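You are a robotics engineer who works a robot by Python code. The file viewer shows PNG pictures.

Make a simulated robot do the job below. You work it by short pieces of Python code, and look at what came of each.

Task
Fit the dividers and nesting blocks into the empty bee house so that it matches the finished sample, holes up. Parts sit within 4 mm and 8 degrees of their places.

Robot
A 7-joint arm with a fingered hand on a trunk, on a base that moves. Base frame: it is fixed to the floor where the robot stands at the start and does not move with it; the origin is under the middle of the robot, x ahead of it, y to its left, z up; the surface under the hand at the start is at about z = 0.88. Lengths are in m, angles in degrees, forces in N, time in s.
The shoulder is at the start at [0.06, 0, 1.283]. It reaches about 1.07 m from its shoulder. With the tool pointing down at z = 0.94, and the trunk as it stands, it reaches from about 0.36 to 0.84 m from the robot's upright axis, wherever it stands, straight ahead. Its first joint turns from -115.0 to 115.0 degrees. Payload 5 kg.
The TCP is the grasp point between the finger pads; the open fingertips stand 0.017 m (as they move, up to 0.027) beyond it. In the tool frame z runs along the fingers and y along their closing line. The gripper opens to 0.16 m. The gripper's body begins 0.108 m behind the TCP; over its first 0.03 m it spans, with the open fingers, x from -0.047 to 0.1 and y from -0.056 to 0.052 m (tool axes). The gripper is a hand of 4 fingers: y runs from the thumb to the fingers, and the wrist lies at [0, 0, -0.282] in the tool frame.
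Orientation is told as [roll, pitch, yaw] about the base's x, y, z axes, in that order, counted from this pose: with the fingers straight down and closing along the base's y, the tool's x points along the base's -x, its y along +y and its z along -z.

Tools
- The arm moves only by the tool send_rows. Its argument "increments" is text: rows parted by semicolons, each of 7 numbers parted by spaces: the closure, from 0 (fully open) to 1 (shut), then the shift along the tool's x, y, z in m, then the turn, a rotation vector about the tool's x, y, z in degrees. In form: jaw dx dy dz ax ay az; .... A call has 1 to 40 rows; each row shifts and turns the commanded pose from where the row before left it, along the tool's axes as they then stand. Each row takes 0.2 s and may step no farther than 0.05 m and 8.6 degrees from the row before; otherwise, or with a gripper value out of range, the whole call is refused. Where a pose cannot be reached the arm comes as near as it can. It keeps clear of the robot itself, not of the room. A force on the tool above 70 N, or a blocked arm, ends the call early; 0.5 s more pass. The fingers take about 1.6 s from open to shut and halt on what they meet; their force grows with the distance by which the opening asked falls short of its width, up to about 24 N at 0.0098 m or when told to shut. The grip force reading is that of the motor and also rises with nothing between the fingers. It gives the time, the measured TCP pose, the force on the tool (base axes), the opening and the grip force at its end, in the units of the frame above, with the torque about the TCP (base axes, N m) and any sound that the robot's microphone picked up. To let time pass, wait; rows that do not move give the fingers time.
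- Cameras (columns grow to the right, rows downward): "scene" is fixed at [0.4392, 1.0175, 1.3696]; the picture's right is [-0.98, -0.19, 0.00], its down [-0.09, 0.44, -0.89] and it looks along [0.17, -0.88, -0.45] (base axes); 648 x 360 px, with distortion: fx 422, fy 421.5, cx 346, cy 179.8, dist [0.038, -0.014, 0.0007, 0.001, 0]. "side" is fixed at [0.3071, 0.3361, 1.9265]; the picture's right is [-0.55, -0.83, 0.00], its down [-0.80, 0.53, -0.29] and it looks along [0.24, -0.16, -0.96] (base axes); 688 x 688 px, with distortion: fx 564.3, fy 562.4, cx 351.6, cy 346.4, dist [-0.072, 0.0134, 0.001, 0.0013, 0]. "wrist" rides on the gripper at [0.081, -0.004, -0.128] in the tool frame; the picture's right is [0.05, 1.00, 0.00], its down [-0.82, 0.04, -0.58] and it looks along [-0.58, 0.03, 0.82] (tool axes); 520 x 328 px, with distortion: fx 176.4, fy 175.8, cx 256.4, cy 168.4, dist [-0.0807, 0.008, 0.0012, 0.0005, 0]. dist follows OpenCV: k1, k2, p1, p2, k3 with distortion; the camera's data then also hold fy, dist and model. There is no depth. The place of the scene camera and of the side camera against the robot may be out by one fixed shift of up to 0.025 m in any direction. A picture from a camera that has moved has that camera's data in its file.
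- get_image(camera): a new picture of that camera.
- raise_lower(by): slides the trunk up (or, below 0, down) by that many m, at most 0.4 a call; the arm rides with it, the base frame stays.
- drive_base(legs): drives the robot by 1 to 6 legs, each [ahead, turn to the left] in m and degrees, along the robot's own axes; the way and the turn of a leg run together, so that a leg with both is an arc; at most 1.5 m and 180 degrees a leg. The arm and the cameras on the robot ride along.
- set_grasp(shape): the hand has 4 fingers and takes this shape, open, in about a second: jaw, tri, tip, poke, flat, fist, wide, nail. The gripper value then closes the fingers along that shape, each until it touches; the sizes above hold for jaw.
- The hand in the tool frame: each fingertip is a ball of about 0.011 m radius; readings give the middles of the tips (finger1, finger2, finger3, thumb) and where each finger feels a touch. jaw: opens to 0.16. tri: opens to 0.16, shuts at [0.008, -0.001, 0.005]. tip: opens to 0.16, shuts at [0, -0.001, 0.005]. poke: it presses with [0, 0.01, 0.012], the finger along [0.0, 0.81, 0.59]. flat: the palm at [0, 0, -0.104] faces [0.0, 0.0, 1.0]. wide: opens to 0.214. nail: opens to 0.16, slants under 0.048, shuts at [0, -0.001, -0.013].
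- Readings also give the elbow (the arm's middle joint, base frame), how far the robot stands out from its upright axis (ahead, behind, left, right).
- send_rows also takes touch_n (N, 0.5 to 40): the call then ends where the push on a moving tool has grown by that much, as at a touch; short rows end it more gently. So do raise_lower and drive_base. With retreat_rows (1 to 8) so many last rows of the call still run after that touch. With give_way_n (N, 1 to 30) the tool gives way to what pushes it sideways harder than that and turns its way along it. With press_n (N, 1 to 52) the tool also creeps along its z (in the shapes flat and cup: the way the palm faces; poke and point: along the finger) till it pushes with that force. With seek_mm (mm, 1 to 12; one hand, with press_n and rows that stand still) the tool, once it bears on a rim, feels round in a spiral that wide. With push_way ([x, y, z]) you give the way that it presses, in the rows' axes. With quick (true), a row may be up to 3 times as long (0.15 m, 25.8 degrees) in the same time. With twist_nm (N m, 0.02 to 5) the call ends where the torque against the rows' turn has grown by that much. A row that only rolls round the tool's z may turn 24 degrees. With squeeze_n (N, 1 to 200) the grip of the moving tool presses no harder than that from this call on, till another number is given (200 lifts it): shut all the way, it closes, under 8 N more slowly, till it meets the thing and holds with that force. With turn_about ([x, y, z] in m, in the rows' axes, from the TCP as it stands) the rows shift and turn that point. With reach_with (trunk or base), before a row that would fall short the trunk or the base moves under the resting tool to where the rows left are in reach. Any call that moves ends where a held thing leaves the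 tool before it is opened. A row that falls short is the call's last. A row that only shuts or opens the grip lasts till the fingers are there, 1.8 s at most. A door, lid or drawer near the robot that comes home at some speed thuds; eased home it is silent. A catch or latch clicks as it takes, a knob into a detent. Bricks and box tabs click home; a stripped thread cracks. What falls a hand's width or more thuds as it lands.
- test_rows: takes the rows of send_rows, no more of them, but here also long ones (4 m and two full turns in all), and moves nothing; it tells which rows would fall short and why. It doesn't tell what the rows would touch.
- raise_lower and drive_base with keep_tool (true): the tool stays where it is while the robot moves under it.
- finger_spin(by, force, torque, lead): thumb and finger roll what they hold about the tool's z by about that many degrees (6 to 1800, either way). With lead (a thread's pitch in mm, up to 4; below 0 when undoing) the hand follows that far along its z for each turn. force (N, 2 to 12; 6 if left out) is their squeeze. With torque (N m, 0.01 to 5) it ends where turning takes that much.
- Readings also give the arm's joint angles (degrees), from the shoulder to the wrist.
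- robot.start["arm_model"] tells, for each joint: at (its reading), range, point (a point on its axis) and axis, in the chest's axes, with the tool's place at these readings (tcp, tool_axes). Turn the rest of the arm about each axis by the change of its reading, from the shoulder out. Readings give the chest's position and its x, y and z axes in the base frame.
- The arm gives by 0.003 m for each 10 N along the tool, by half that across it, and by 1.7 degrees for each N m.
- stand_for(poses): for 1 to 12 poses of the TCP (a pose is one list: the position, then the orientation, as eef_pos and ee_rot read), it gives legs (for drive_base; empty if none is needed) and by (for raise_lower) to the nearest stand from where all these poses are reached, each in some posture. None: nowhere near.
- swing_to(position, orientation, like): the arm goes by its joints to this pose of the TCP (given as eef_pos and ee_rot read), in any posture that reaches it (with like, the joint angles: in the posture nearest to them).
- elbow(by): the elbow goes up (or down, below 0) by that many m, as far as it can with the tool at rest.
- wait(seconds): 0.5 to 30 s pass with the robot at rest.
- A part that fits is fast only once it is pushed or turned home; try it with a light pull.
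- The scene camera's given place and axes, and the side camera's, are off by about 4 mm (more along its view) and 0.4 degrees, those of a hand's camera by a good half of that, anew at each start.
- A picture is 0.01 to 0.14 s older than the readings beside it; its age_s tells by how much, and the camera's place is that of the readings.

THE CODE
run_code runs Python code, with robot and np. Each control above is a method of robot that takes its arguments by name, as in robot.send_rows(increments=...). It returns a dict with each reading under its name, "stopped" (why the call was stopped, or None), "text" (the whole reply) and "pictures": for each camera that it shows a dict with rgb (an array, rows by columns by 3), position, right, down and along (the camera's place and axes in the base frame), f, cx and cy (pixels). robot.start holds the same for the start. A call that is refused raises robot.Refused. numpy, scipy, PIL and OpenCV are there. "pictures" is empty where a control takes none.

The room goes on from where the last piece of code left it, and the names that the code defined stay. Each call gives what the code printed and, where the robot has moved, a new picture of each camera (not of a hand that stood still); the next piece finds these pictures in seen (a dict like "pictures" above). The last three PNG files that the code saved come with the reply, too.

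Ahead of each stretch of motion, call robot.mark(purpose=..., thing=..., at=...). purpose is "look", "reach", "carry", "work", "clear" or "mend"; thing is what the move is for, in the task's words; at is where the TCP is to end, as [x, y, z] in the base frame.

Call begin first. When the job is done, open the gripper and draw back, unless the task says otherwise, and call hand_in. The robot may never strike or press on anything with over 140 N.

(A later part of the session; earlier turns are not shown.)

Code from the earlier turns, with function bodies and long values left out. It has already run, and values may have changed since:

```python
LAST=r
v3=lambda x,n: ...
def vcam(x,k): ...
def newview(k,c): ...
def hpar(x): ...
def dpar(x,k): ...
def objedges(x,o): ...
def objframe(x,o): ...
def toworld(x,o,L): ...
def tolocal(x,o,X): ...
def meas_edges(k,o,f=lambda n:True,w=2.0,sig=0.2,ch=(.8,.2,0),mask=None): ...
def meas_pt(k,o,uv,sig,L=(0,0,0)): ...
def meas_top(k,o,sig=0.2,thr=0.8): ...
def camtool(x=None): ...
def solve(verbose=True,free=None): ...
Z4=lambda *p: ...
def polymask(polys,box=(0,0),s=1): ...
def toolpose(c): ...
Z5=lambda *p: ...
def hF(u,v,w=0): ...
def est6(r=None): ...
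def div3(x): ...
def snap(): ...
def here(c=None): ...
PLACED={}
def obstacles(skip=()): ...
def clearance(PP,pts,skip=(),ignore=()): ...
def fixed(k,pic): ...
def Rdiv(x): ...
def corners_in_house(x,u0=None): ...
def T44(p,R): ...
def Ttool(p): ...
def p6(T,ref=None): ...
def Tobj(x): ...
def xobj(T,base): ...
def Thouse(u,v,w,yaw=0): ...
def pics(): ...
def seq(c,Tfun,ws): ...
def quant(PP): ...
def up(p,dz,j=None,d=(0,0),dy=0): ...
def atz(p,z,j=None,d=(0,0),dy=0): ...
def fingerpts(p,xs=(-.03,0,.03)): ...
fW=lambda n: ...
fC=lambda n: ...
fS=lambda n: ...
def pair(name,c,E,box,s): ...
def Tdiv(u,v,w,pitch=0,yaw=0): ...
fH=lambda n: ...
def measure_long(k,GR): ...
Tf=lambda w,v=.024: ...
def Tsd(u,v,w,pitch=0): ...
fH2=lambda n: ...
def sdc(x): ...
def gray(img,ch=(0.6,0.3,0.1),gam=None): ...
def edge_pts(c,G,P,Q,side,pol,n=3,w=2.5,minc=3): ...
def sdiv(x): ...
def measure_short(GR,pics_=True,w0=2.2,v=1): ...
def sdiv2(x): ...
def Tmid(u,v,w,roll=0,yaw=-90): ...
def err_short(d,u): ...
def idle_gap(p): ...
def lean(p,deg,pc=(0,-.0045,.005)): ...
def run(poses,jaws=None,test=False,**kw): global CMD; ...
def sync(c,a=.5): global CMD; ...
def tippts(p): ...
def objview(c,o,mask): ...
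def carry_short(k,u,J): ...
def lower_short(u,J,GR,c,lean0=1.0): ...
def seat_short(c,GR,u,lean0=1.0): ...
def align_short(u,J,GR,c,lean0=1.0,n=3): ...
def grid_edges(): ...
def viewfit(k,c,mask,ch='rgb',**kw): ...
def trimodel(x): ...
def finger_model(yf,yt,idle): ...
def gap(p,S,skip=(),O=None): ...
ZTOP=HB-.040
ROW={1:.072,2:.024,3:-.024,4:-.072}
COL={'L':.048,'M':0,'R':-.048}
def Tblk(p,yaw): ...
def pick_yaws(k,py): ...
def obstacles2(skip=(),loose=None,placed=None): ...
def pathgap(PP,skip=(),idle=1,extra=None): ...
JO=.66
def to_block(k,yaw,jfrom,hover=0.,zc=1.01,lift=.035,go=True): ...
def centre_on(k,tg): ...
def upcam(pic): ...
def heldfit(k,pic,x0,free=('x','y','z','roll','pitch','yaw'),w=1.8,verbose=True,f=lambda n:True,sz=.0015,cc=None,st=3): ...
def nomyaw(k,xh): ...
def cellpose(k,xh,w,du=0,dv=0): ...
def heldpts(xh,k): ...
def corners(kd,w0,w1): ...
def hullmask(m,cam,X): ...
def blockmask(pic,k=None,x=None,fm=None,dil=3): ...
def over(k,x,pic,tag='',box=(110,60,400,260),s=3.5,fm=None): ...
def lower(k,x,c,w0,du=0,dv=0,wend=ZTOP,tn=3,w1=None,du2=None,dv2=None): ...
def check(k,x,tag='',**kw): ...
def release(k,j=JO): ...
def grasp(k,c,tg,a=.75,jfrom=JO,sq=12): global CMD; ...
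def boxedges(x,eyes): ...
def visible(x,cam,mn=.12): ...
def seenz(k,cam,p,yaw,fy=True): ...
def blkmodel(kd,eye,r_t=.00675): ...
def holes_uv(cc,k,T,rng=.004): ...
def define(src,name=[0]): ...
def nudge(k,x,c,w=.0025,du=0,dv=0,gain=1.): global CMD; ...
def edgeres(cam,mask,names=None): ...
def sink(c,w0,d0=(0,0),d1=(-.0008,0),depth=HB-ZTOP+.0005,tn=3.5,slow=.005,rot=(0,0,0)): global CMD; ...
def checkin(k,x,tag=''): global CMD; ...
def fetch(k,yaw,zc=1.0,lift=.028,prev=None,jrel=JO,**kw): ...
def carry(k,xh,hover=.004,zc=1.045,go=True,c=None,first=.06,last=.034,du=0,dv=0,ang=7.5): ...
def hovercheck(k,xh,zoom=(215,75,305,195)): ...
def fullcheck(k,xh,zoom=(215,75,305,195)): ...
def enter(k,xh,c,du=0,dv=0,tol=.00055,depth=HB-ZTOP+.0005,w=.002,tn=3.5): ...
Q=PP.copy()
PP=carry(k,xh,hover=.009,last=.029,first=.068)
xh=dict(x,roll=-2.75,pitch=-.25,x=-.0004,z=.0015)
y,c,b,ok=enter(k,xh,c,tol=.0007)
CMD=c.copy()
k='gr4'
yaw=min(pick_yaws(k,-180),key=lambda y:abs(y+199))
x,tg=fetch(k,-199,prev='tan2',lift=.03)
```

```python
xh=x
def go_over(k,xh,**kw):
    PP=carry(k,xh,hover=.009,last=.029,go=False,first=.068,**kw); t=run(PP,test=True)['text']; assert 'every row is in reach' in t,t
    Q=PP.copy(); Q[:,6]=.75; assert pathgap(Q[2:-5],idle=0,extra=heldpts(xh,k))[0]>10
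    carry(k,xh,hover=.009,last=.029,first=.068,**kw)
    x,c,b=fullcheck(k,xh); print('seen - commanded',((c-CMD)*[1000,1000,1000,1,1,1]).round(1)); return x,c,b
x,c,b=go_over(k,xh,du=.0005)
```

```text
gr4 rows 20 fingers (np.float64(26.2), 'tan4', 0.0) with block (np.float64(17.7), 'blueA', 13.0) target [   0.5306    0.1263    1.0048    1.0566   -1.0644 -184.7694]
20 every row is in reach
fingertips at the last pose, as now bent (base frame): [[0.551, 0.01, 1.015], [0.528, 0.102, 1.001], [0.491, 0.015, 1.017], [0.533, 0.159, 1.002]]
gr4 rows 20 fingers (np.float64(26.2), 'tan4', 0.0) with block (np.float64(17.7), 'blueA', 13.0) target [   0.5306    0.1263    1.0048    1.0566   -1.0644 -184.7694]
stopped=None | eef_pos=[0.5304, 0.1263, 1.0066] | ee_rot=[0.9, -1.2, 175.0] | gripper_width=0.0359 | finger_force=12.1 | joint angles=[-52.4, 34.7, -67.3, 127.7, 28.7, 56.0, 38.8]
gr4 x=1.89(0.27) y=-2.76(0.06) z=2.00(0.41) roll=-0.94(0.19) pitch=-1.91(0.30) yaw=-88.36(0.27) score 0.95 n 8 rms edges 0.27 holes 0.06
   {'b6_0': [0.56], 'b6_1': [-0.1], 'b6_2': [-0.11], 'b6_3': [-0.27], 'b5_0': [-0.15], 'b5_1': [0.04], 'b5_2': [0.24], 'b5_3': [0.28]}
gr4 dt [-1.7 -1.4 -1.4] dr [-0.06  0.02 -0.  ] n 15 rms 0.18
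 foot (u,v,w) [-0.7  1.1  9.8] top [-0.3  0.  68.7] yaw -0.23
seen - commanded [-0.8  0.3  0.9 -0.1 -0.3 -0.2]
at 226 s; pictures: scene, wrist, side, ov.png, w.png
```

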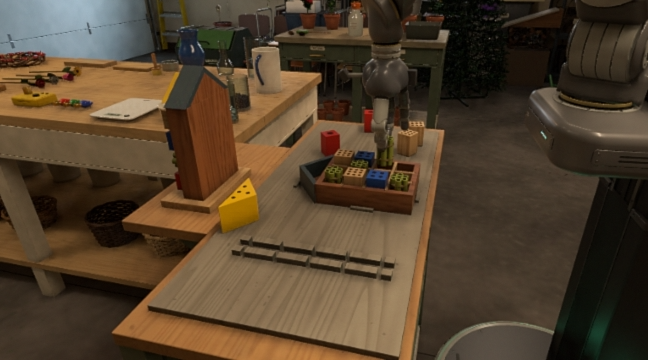

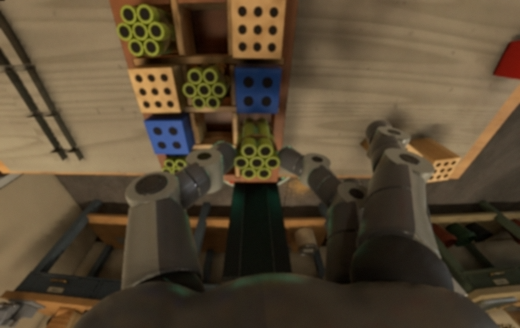

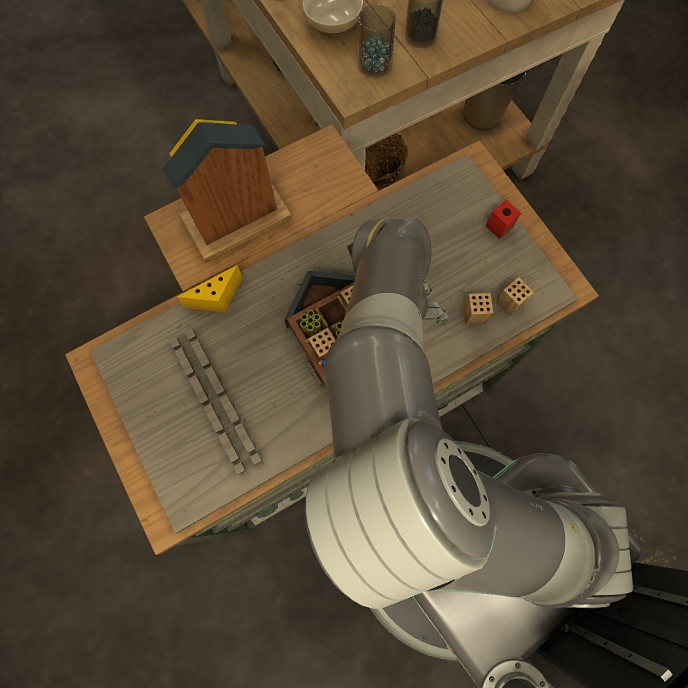

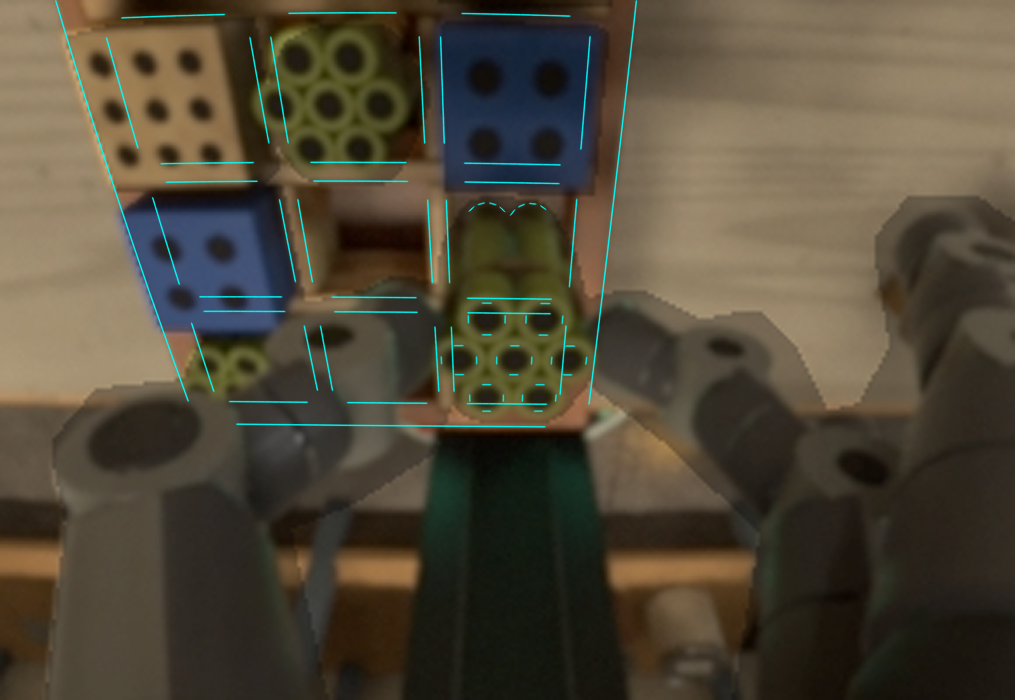

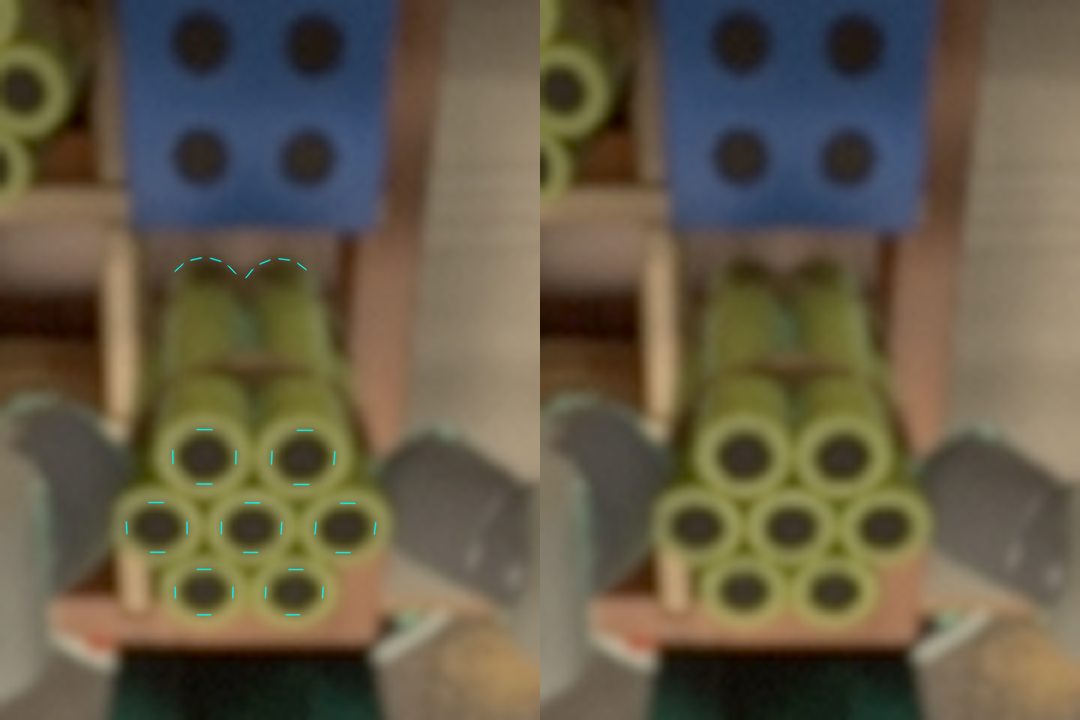

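```python
OFF={'gr3':([.00055,.00045],.0003),'blueB':([-.00095,.0003],.0003),'gr1':([.0003,-.001],.0004),'tan1':([0,-.001],.0004),'blueA':([-.0004,-.0002],.0006),'tan2':([-.0001,.0005],.0006),'gr2':([.0007,.0006],.0007)}
define('''
def viewfit2(k,pic,x=None,fm=None,verbose=True,learn=False):
    """pose of a wrist picture from the house's edges and the tops of the placed blocks"""
    c0=adjw(pic,v3(WP,'Mt'),v3(WP,'Mr')); G=gray(pic['rgb'],'rgb'); E=grid_edges(); L=lin(pic['rgb']); z=np.zeros(6); Rh=rot2(WP['H.yaw'])
    m0=np.zeros((328,520),np.uint8)
    if k: T=Tobj(x); hullmask(m0,upcam(pic),corners(kind(k),0,-HB)@T[:3,:3].T+T[:3,3])
    m0=(cv2.dilate(m0,np.ones((3,3),np.uint8))>0)|(mB if fm is None else fm)
    free=lambda uv,m: uv.min()>=3 and uv[:,0].max()<517 and uv[:,1].max()<325 and not m[uv[:,1],uv[:,0]].any()
    for it in range(3):
        cc=adj(c0,z[:3],z[3:]); m=np.zeros((328,520),np.uint8)
        for q,p in PLACED.items():
            T=Tblk(p,WP['H.yaw']+(90 if kind(q)=='gr' else 0)); hullmask(m,cc,corners(kind(q),0,-ZTOP+.003)@T[:3,:3].T+T[:3,3])
        mk=m0|(cv2.dilate(m,np.ones((3,3),np.uint8))>0); X=[];U=[];N=[];W=[]
        for nm,(A,B,sd,pol,n) in E.items():
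            n=max(2,int(np.linalg.norm(B-A)/.009))
            for i in range(n):
                A_,B_=A+(B-A)*i/n,A+(B-A)*(i+1)/n
                if not free(np.round(proj(cc,[A_,(A_+B_)/2,B_])).astype(int),mk): continue
                for t,uv,nr,gq in edge_pts(cc,G,A_,B_,sd,pol,1,2.5 if it==0 else 1.5): X.append(A_+(B_-A_)*t);U.append(uv);N.append(nr);W.append(.55 if nm[1]=='d' else .35)
        X,U,N,W=map(np.array,(X,U,N,W))
        if it<2:
            LM=[]
            for q,p in PLACED.items():
                if q=='yel': continue
                yw=WP['H.yaw']+(90 if kind(q)=='gr' else 0); T=Tblk(p,yw); cs=corners(kind(q),0,0)*.8
                if not free(np.round(proj(cc,cs@T[:3,:3].T+T[:3,3])).astype(int),m0): continue
                c_=dict(cc); Uq,T2,sc=holes_uv(c_,q,T,rng=.003)
                if sc>.8:
                    hz=0 if kind(q)=='gr' else .0005; ctr=np.mean([onz(cc,u,p[2]+hz) for u in Uq],0).ravel(); o,s=OFF.get(q,([0,0],.0008))
                    LM.append((q,p+np.r_[Rh@o,hz],proj(cc,[ctr])[0],np.hypot(s,.0002)*cc['f']/np.linalg.norm(ctr-cc['position']),ctr))
        def res(z):
            c_=adj(c0,z[:3],z[3:]); r=[((proj(c_,X)-U)*N).sum(1)/W,z[:3]/.0014,z[3:]/.0015]
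            return np.concatenate(r+[(proj(c_,[P_])[0]-uv)/s for q,P_,uv,s,_ in LM])
        s=least_squares(res,z,loss='soft_l1',x_scale=.001); z=s.x
    cam=adj(c0,z[:3],z[3:]); offs={q:(tolocal(WP,'H',onz(cam,uv,P_[2]).ravel())-tolocal(WP,'H',PLACED[q]))[:2] for q,P_,uv,s_,_ in LM}
    if verbose: print(k,'dt',(z[:3]*1000).round(1),'dr',np.degrees(z[3:]).round(2),'n',len(X),'rms %.2f'%np.sqrt(np.mean((s.fun[:len(X)]*W)**2)),{q:(o*1000).round(1).tolist() for q,o in offs.items()})
    if learn:
        for q,o in offs.items():
            o0,s0=OFF.get(q,([0,0],.0008)); w=s0**2/(s0**2+.0004**2); OFF[q]=(np.array(o0)+w*(o-o0),max(.00025,s0*np.sqrt(1-w)))
    return cam,mk
def over(k,x,pic,tag='',box=(110,30,400,230),s=3.5,fm=None,learn=False):
    """the held block against its cell, from one wrist picture; returns the tool pose in the world model"""
    cam,mk=viewfit2(k,pic,x,fm,learn=learn); c=toolpose(cam); c[5]=unwrap(c[5],CMD[5])
    _,row,col,py=[p for p in PLAN if p[0]==k][0]; u,v=(UY,0) if k=='yel' else (ROW[row],COL[col])
    T=np.linalg.inv(Thouse(u,v,0))@Ttool(c)@FL@Tobj(x); b=T@[0,0,-HB,1]
    yw=np.degrees(np.arctan2(T[1,0],T[0,0]))-py-nomyaw(k,x); yw=(yw+180)%360-180
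    print('%s foot (u,v,w) %s top %s yaw %.2f'%(tag,(b[:3]*1000).round(1),(T[:3,3]*1000).round(1),yw))
    E=grid_edges(); Tw=Ttool(c)@FL@Tobj(x); m=(yelmodel if k=='yel' else blkmodel)(kind(k),cam['position']); E.update({'B'+n:e for n,e in m(xobj(Tw,x)).items()})
    cam2=dict(cam); im=cam['rgb'].copy(); im[mk]=(im[mk]*.7).astype(np.uint8); cam2['rgb']=im; overlay('ov.png',cam2,E,box,s)
    return c,b[:3],T
''')
import time; t0=time.time(); c,b,T=over(k,x,snap()); print(time.time()-t0)
```

```text
gr4 dt [-1.9 -1.7 -1.5] dr [ 0.01 -0.03 -0.  ] n 47 rms 0.34 {'blueB': [-0.9, -0.1], 'gr1': [-0.0, -0.0], 'tan1': [-0.1, -0.5], 'blueA': [-0.4, -0.4], 'gr2': [0.7, 1.0], 'tan2': [-0.2, 0.9]}
 foot (u,v,w) [-0.7  1.   9.6] top [-0.4 -0.1 68.6] yaw -0.23
5.302903175354004
at 226 s; pictures: ov.png
```

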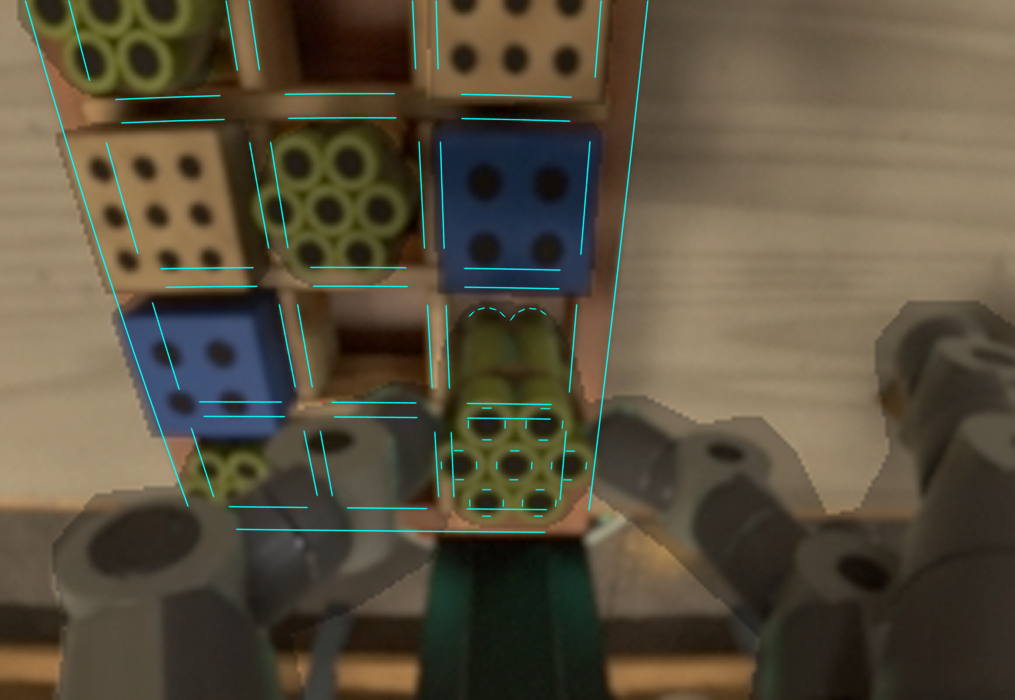

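```python
c,b,T=over(k,x,snap(),learn=True)
xh=dict(x,pitch=-1.55,roll=-1.0)
y,c,b,ok=enter(k,xh,c,tol=.0007)
```

```text
gr4 dt [-1.8 -1.7 -1.5] dr [ 0.01 -0.02  0.  ] n 46 rms 0.36 {'blueB': [-0.8, -0.1], 'gr1': [0.0, -0.1], 'tan1': [-0.0, -0.5], 'blueA': [-0.3, -0.4], 'gr2': [0.8, 1.0], 'tan2': [-0.2, 0.9]}
 foot (u,v,w) [-0.7  1.   9.6] top [-0.3 -0.1 68.6] yaw -0.23
gr4 dt [-2.4 -1.2 -1.4] dr [-0.   -0.02  0.01] n 46 rms 0.42 {'blueB': [-0.9, -0.1], 'gr1': [0.0, -0.1], 'tan1': [-0.0, -0.5], 'blueA': [-0.3, -0.4], 'gr2': [0.7, 0.9], 'tan2': [-0.2, 0.8]}
 foot (u,v,w) [-0.4  1.1  0.9] top [-0.1  0.3 59.9] yaw 0.24
gr4 dt [-1.7 -1.2 -1.2] dr [ 0.02 -0.01 -0.02] n 45 rms 0.36 {'blueB': [-0.8, -0.1], 'gr1': [0.0, -0.0], 'tan1': [-0.0, -0.5], 'blueA': [-0.3, -0.3], 'gr2': [0.7, 1.0], 'tan2': [-0.2, 0.9]}
 foot (u,v,w) [ 0.6 -1.3  1.7] top [ 0.7 -1.5 60.7] yaw 0.06
moved in the hand {'x': np.float64(0.0018278655817600376), 'y': np.float64(-0.0020623309865842473), 'z': np.float64(0.0019766706974605605), 'roll': np.float64(-1.0087673886713244), 'pitch': np.float64(-1.54430917647222), 'yaw': np.float64(-88.03211159306358)}
at 228 s; pictures: scene, wrist, side, ov.png
```

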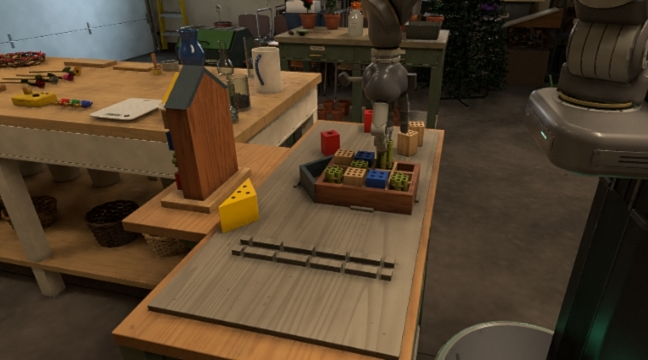

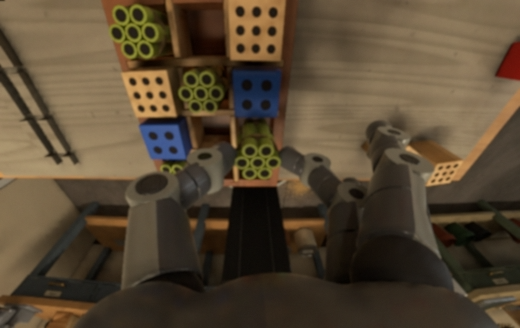

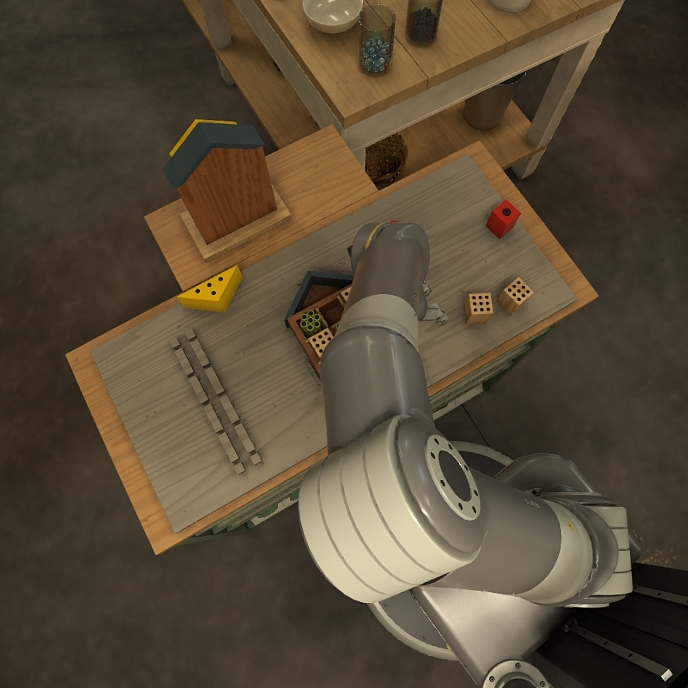

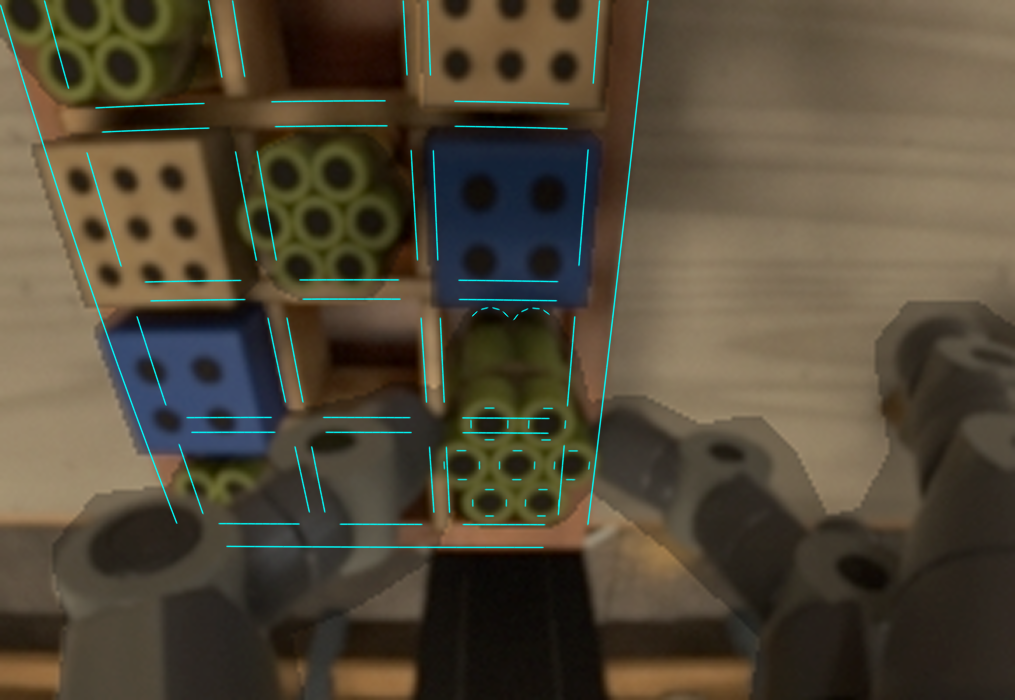

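```python
print(LAST['text'][:420])
x,c,b=fullcheck(k,y)
```

```text
time: 227.6
eef_pos: [0.5311, 0.1269, 0.999]
ee_rot: [1.3, -1.2, 175.1]
ft_force: [0.0, 0.1, -0.9]
mean force: [0.1, 0.1, -0.28]
wrist_torque: [0.0, 0.01, -0.03]
gripper_width: 0.0356
finger_force: 12.0
shape: tip
fingertips: [[0.0298, 0.0979, 0.0043], [0.0, 0.027, 0.0061], [-0.0296, 0.0934, 0.0047], [-0.0002, -0.0314, 0.0036]]
touch: [-, [0.0006, 0.0197, 0.0062], -, [-0.0008, -0.0216, 0.0042]]
joint angles: [-51.7, 
gr4 x=1.63(0.29) y=-2.07(0.06) z=2.27(0.44) roll=-2.10(0.22) pitch=-2.25(0.29) yaw=-88.12(0.32) score 0.96 n 6 rms edges 0.53 holes 0.08
   {'b6_1': [-0.01], 'b6_2': [-0.06], 'b5_0': [1.09], 'b5_1': [-0.51], 'b5_2': [0.49], 'b5_3': [-0.0]}
gr4 dt [-1.7 -1.1 -1.3] dr [ 0.   -0.   -0.03] n 44 rms 0.37 {'blueB': [-0.8, -0.1], 'gr1': [-0.0, -0.0], 'tan1': [-0.0, -0.5], 'blueA': [-0.3, -0.3], 'gr2': [0.7, 1.0], 'tan2': [-0.2, 0.9]}
 foot (u,v,w) [ 1.9 -0.5  1.9] top [ 0.9 -1.5 60.9] yaw -0.06
at 228 s; pictures: ov.png, w.png
```

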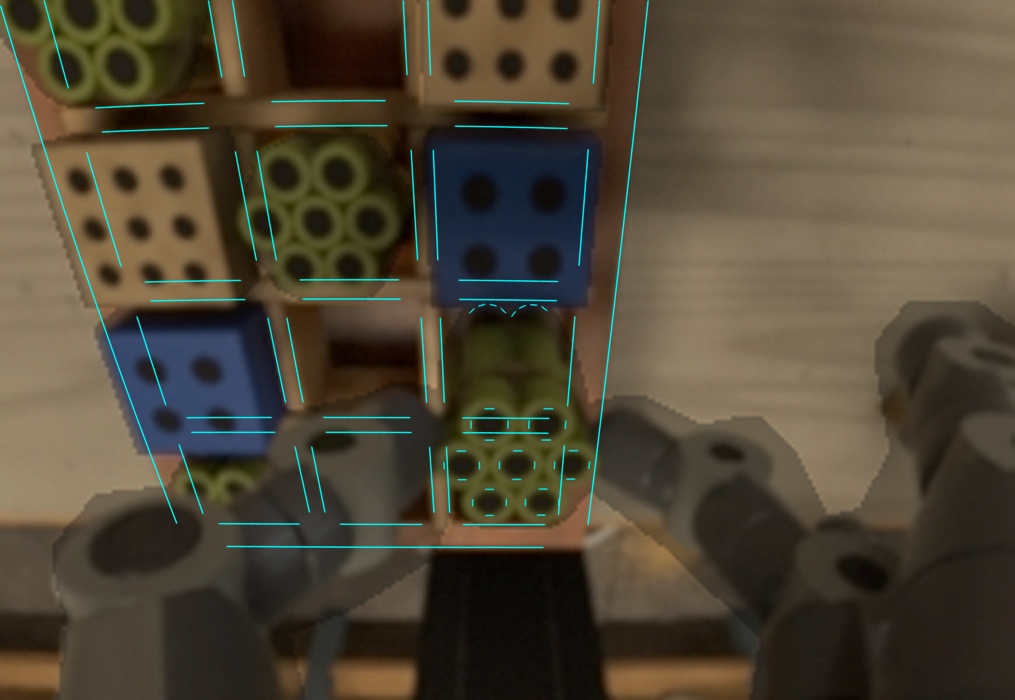

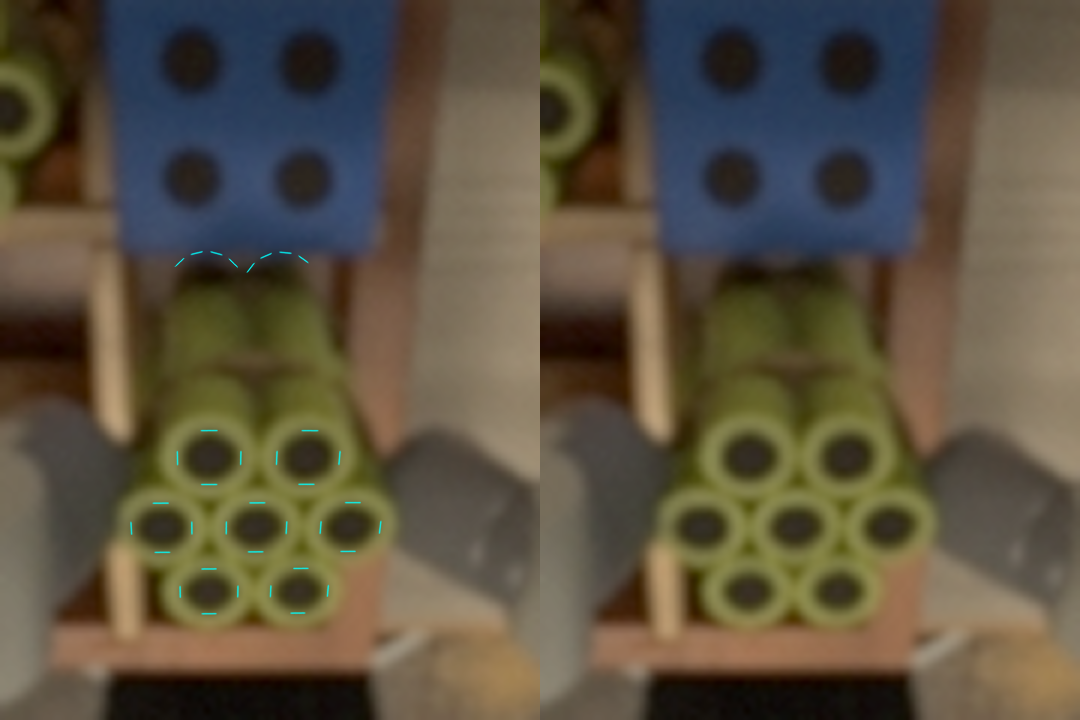

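```python
x=dict(y,pitch=-2.2); c,b,T=over(k,x,snap())
r=sink(c,b[2],d0=-.7*b[:2],d1=(-.0005,.0008)); y,c,b=checkin(k,x)
```

```text
gr4 dt [-1.7 -1.2 -1.2] dr [ 0.   -0.01 -0.04] n 45 rms 0.39 {'blueB': [-0.8, -0.1], 'gr1': [0.0, -0.1], 'tan1': [0.0, -0.5], 'blueA': [-0.3, -0.4], 'gr2': [0.7, 1.0], 'tan2': [-0.2, 0.9]}
 foot (u,v,w) [ 0.6 -0.6  1.7] top [ 0.7 -1.6 60.7] yaw 0.03
11 rows
stopped=None | eef_pos=[0.5312, 0.1281, 0.9611] | ee_rot=[1.4, -1.3, 175.1] | ft_force=[-0.4, -0.5, 0.2] | wrist_torque=[-0.05, -0.01, 0.01] | gripper_width=0.0353
gr4 x=1.95(0.32) y=-1.39(0.07) z=1.74(0.49) yaw=-87.93(0.30) score 0.95 n 0 rms edges nan holes 0.10
gr4 dt [-1.4 -2.1 -0.9] dr [-0.02  0.04  0.02] n 48 rms 0.41 {'tan1': [-0.3, -0.4], 'gr2': [0.5, 1.0]}
 foot (u,v,w) [ -0.1   0.4 -36.3] top [ 0.2 -0.5 22.7] yaw 0.24
at 230 s; pictures: scene, wrist, side, ov.png
```

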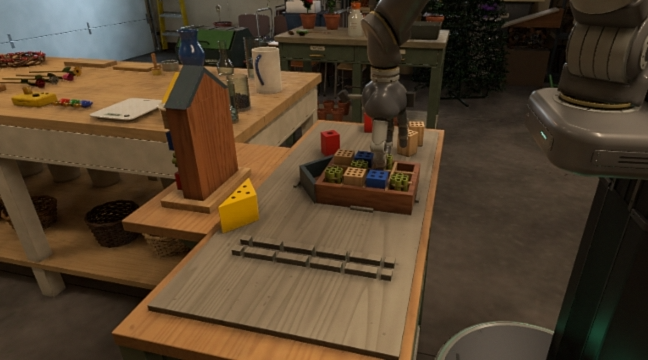

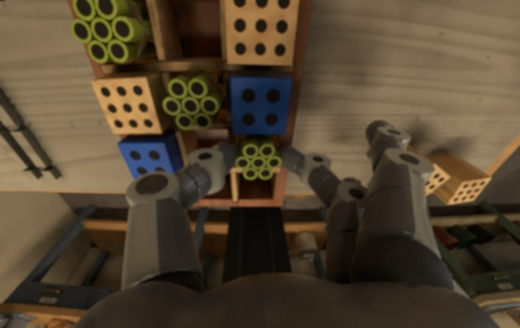

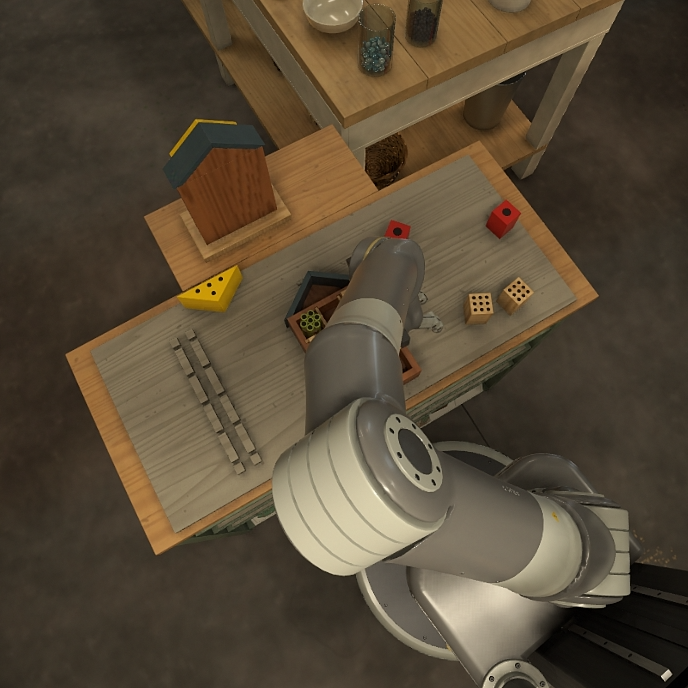

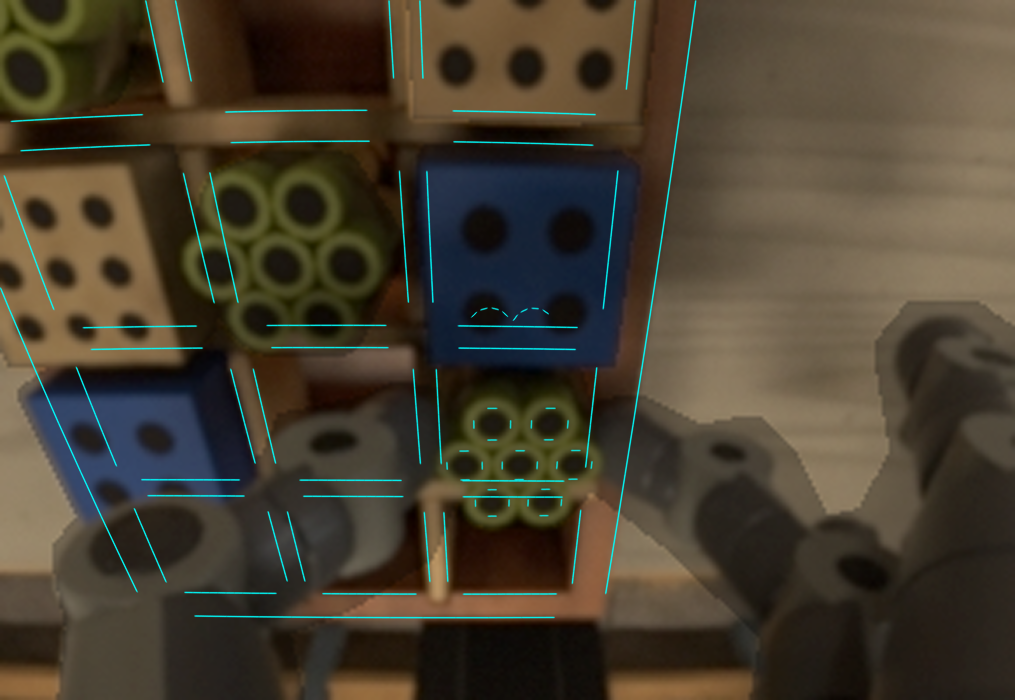

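```python
CMD=c.copy(); PLACED['gr4']=hF(ROW[3],COL['R'],ZTOP); OFF['gr4']=([.0001,0],.0007)
k='red2'; yaw=min(pick_yaws(k,-180),key=lambda y:abs(y+172)); tg=to_block(k,yaw,JO,hover=0,zc=1.0,lift=.03,go=False); print(tg)
x,tg=fetch(k,-172,prev='gr4',lift=.03); print(LAST['elbow'],LAST['joint angles'])
```

```text
red2 rows 13 gap (np.float64(19.4), 'gr4', 0.0) to the block itself (np.float64(19.4), 'gr4', 0.0)
[   0.6117   -0.2231    0.9532    3.        0.     -171.9189]
red2 rows 13 gap (np.float64(18.3), 'gr4', 0.0) to the block itself (np.float64(18.3), 'gr4', 0.0)
stopped=None | eef_pos=[0.5314, 0.1285, 0.9612] | gripper_width=0.0556 | ft_force=[0.2, -0.2, -0.3]
red2 rows 13 gap (np.float64(18.3), 'gr4', 0.0) to the block itself (np.float64(18.3), 'gr4', 0.0)
stopped=None | eef_pos=[0.6128, -0.2222, 0.9775] | ee_rot=[3.0, 0.0, -171.7] | gripper_width=0.0559 | joint angles=[5.8, 51.9, -49.3, 91.4, 26.1, 64.8, -1.8]
top seen off by [-0.7  2.6] 0.0 0.93
off (mm) [ 2.9 -0.6 -1.9]
stopped=None | eef_pos=[0.6115, -0.222, 0.9544] | ee_rot=[2.9, 0.1, -171.7] | ft_force=[0.1, -0.4, 0.1] | gripper_width=0.0369 | finger_force=11.9 | touch=[None, [-0.0005, 0.0205, 0.0063], None, [0.0001, -0.0201, 0.0039]]
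red2 x=0.69(0.20) y=-0.92(0.07) z=-0.16(0.29) roll=-2.65(0.22) pitch=0.15(0.18) yaw=0.14(0.29) score 0.94 n 28 rms edges 0.38 holes 0.27
   {'t0': [0.12, 0.16, 0.06, -0.05], 't1': [0.01, -0.94, -1.09, 0.06], 't2': [0.31, -0.49, -0.29, 0.05], 'bot': [-0.15, 0.05, 0.1, -0.1, 0.1], 'v1': [-0.04, 0.07, 0.02, -0.07], 'v-1': [0.21, 0.05, -0.01, -0.01], 't3': [0.05, -1.15, 0.05]}
[0.4508, 0.0975, 1.433] [6.5, 53.3, -47.9, 92.2, 28.4, 62.1, -2.0]
at 238 s; pictures: scene, wrist, side, w.png
```

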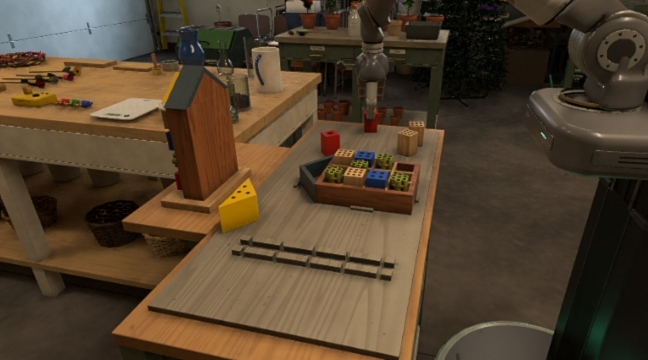

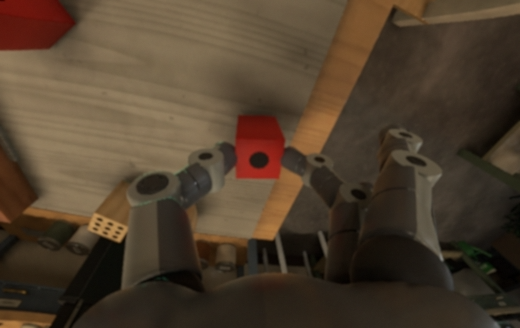

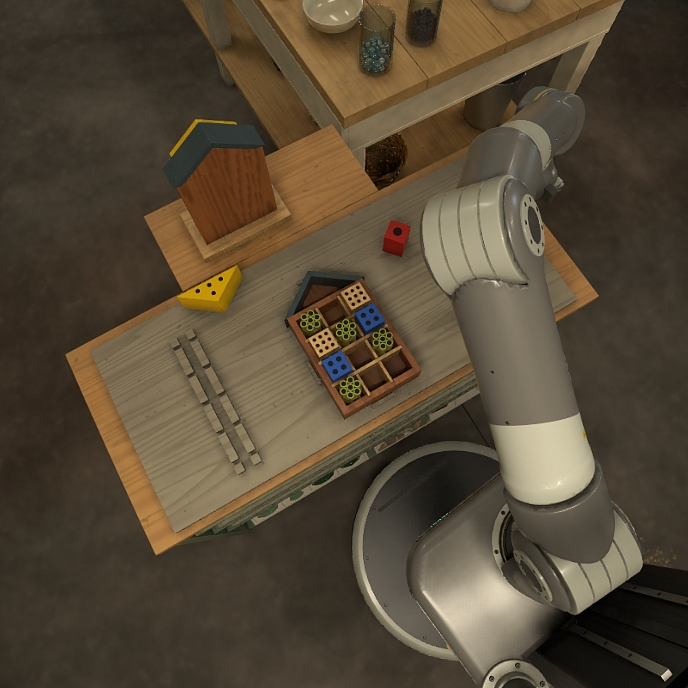

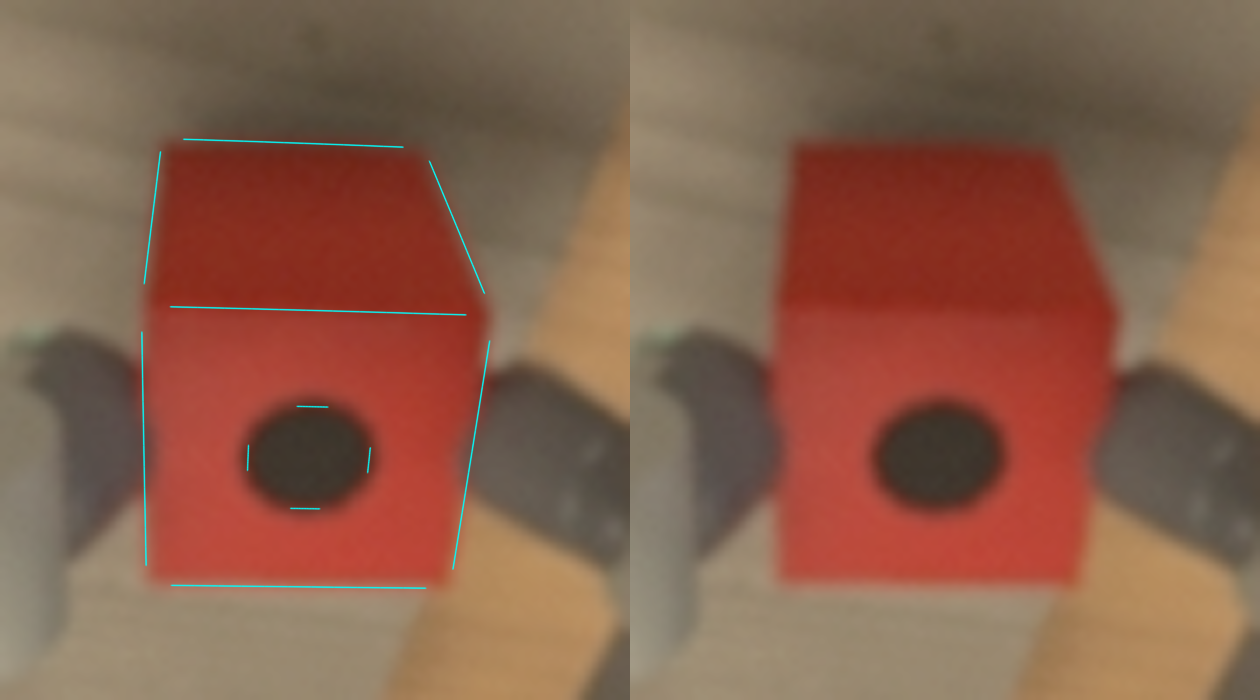

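```python
xh=x; x,c,b=go_over(k,xh,du=.0005)
```

```text
red2 rows 20 fingers (np.float64(37.9), 'gr4', 18.0) with block (np.float64(17.8), 'gr4', 13.0) target [   0.4816    0.1312    1.0072    2.6482   -0.148  -183.2975]
20 every row is in reach
fingertips at the last pose, as now bent (base frame): [[0.504, 0.023, 1.014], [0.479, 0.103, 1.004], [0.444, 0.026, 1.015], [0.482, 0.161, 1.003]]
red2 rows 20 fingers (np.float64(37.9), 'gr4', 18.0) with block (np.float64(17.8), 'gr4', 13.0) target [   0.4816    0.1312    1.0072    2.6482   -0.148  -183.2975]
stopped=None | eef_pos=[0.4825, 0.1313, 1.0083] | ee_rot=[2.8, -0.2, 176.9] | gripper_width=0.0368 | finger_force=12.1 | joint angles=[-63.4, 30.3, -74.8, 136.8, 28.4, 49.5, 40.6]
red2 x=0.81(0.21) y=-0.91(0.09) z=0.10(0.32) roll=-3.10(0.30) pitch=0.59(0.19) yaw=-0.08(0.37) score 0.92 n 27 rms edges 0.37 holes 0.54
   {'t0': [0.16, 0.06, 0.05, -0.0], 't1': [-0.07, -0.54, -1.2, 0.03], 't2': [0.09, -0.12, -0.23], 'bot': [0.21, -0.05, -0.26, -0.11, 0.03], 'v1': [-0.37, -0.23, 0.26, 0.29], 'v-1': [0.2, 0.56, 0.26, 0.02], 't3': [0.59, -0.75, 0.14]}
red2 dt [-1.9 -1.7  0.1] dr [ 0.01  0.06 -0.03] n 48 rms 0.44 {'gr3': [0.3, 0.3], 'blueB': [-1.2, 0.1], 'blueA': [-0.2, -0.4], 'gr2': [0.9, 1.0], 'gr4': [-0.1, 1.3]}
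 foot (u,v,w) [-0.2  0.1 10. ] top [-0.7 -0.4 69. ] yaw 0.07
seen - commanded [-1.1 -0.4  0.7 -0.  -0.   0.3]
at 242 s; pictures: scene, wrist, side, ov.png, w.png
```

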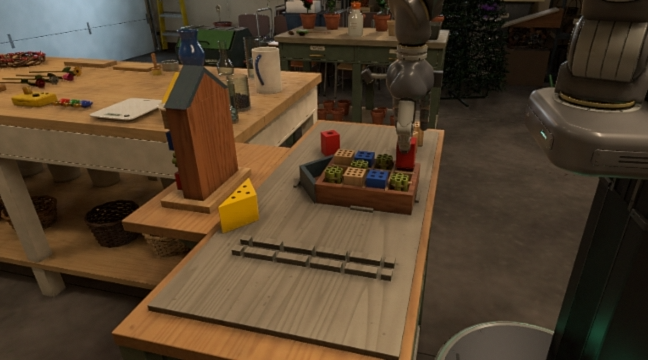

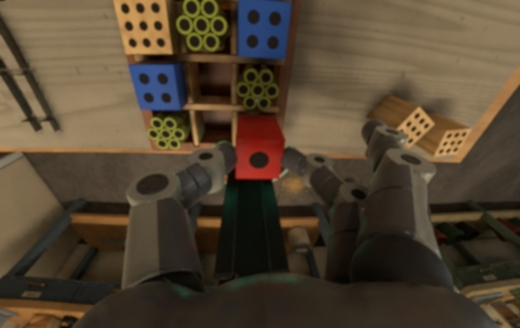

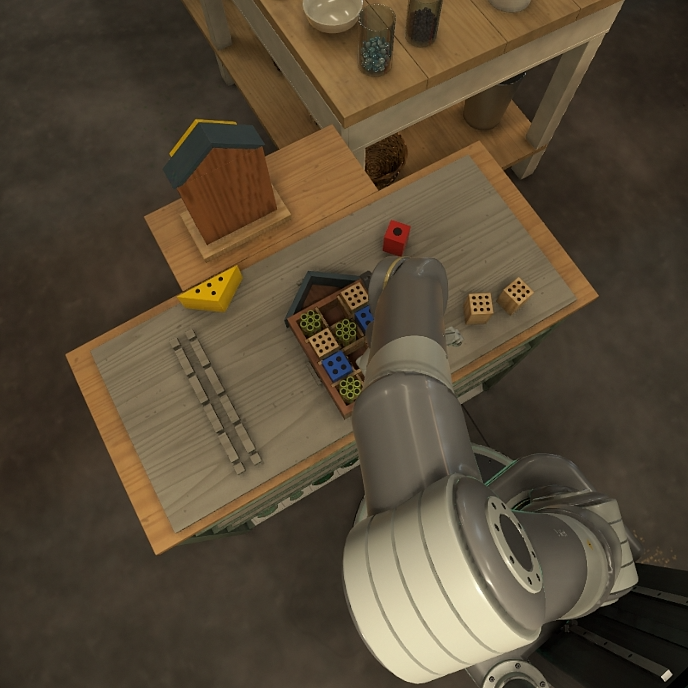

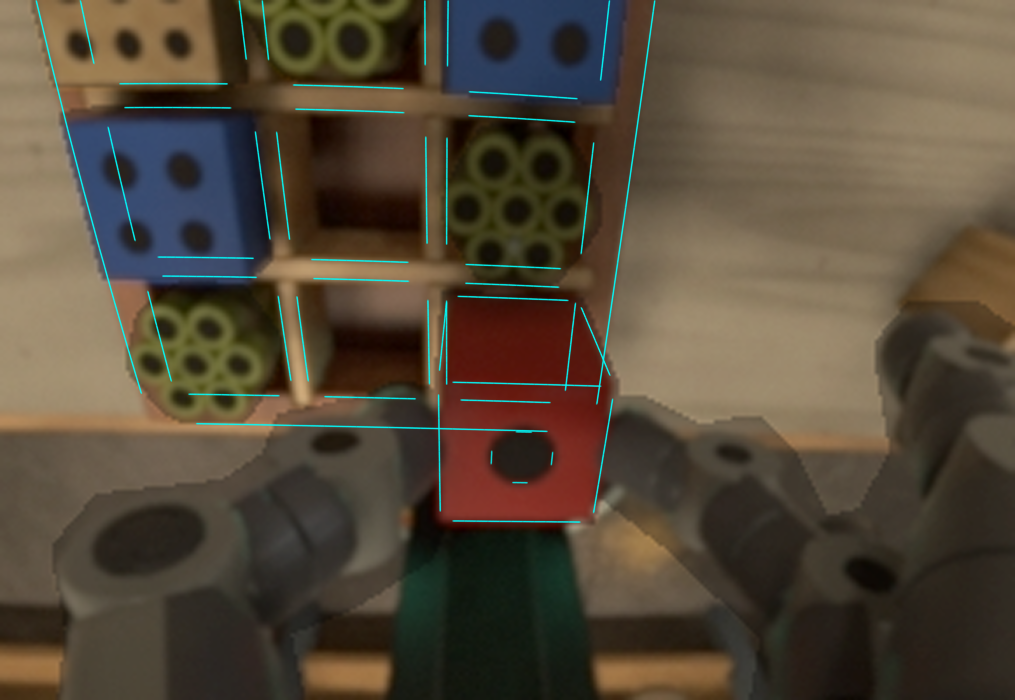

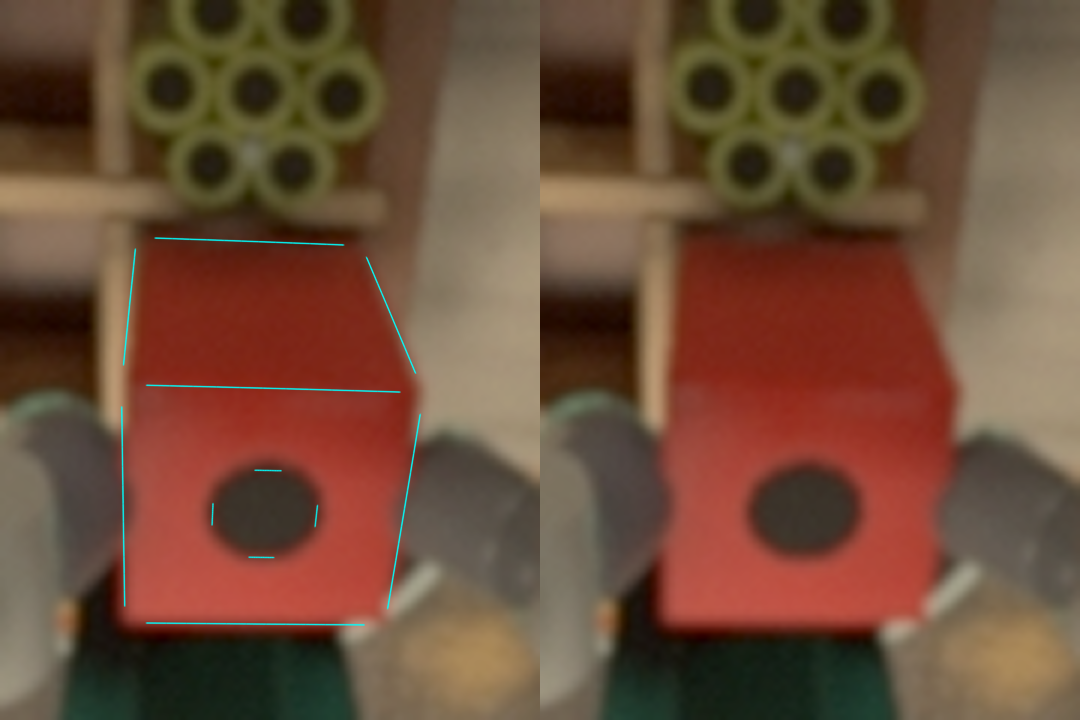

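```python
c,b,T=over(k,x,snap(),learn=True)
xh=dict(x,pitch=.35,roll=-2.85,z=0)
y,c,b,ok=enter(k,xh,c,tol=.0008)
```

```text
red2 dt [-1.9 -1.6  0.2] dr [ 0.02  0.05 -0.02] n 52 rms 0.47 {'gr3': [0.3, 0.3], 'blueB': [-1.2, 0.2], 'blueA': [-0.2, -0.4], 'gr2': [0.9, 1.1], 'gr4': [-0.2, 1.3]}
 foot (u,v,w) [-0.2  0.1 10.1] top [-0.7 -0.4 69.1] yaw 0.08
red2 dt [-1.6 -2.   0.2] dr [0.   0.01 0.02] n 48 rms 0.56 {'gr3': [0.4, 0.5], 'blueB': [-1.0, 0.2], 'gr4': [-0.1, 1.3]}
 foot (u,v,w) [-0.3  0.   2.3] top [-0.5 -0.2 61.3] yaw -0.04
11 rows
stopped=stopped in row 11: the force on the tool changed by as much as was asked; the commanded pose now lies on the row's line, as far along as the tool got | eef_pos=[0.4817, 0.1308, 0.9627] | ee_rot=[2.8, -0.2, 176.9] | ft_force=[0.2, -0.7, 1.3] | wrist_torque=[-0.01, 0.02, 0.02] | gripper_width=0.0368
red2 x=0.51(0.23) y=-0.86(0.08) z=-0.08(0.42) yaw=0.10(0.35) score 0.92 n 16 rms edges 0.55 holes 0.22
red2 dt [-0.1 -1.5 -0.4] dr [-0.    0.01  0.05] n 44 rms 0.46 {'blueB': [-0.9, 0.1]}
 foot (u,v,w) [  0.    0.1 -36.5] top [-0.1 -0.  22.5] yaw 0.18
at 246 s; pictures: scene, wrist, side, ov.png
```

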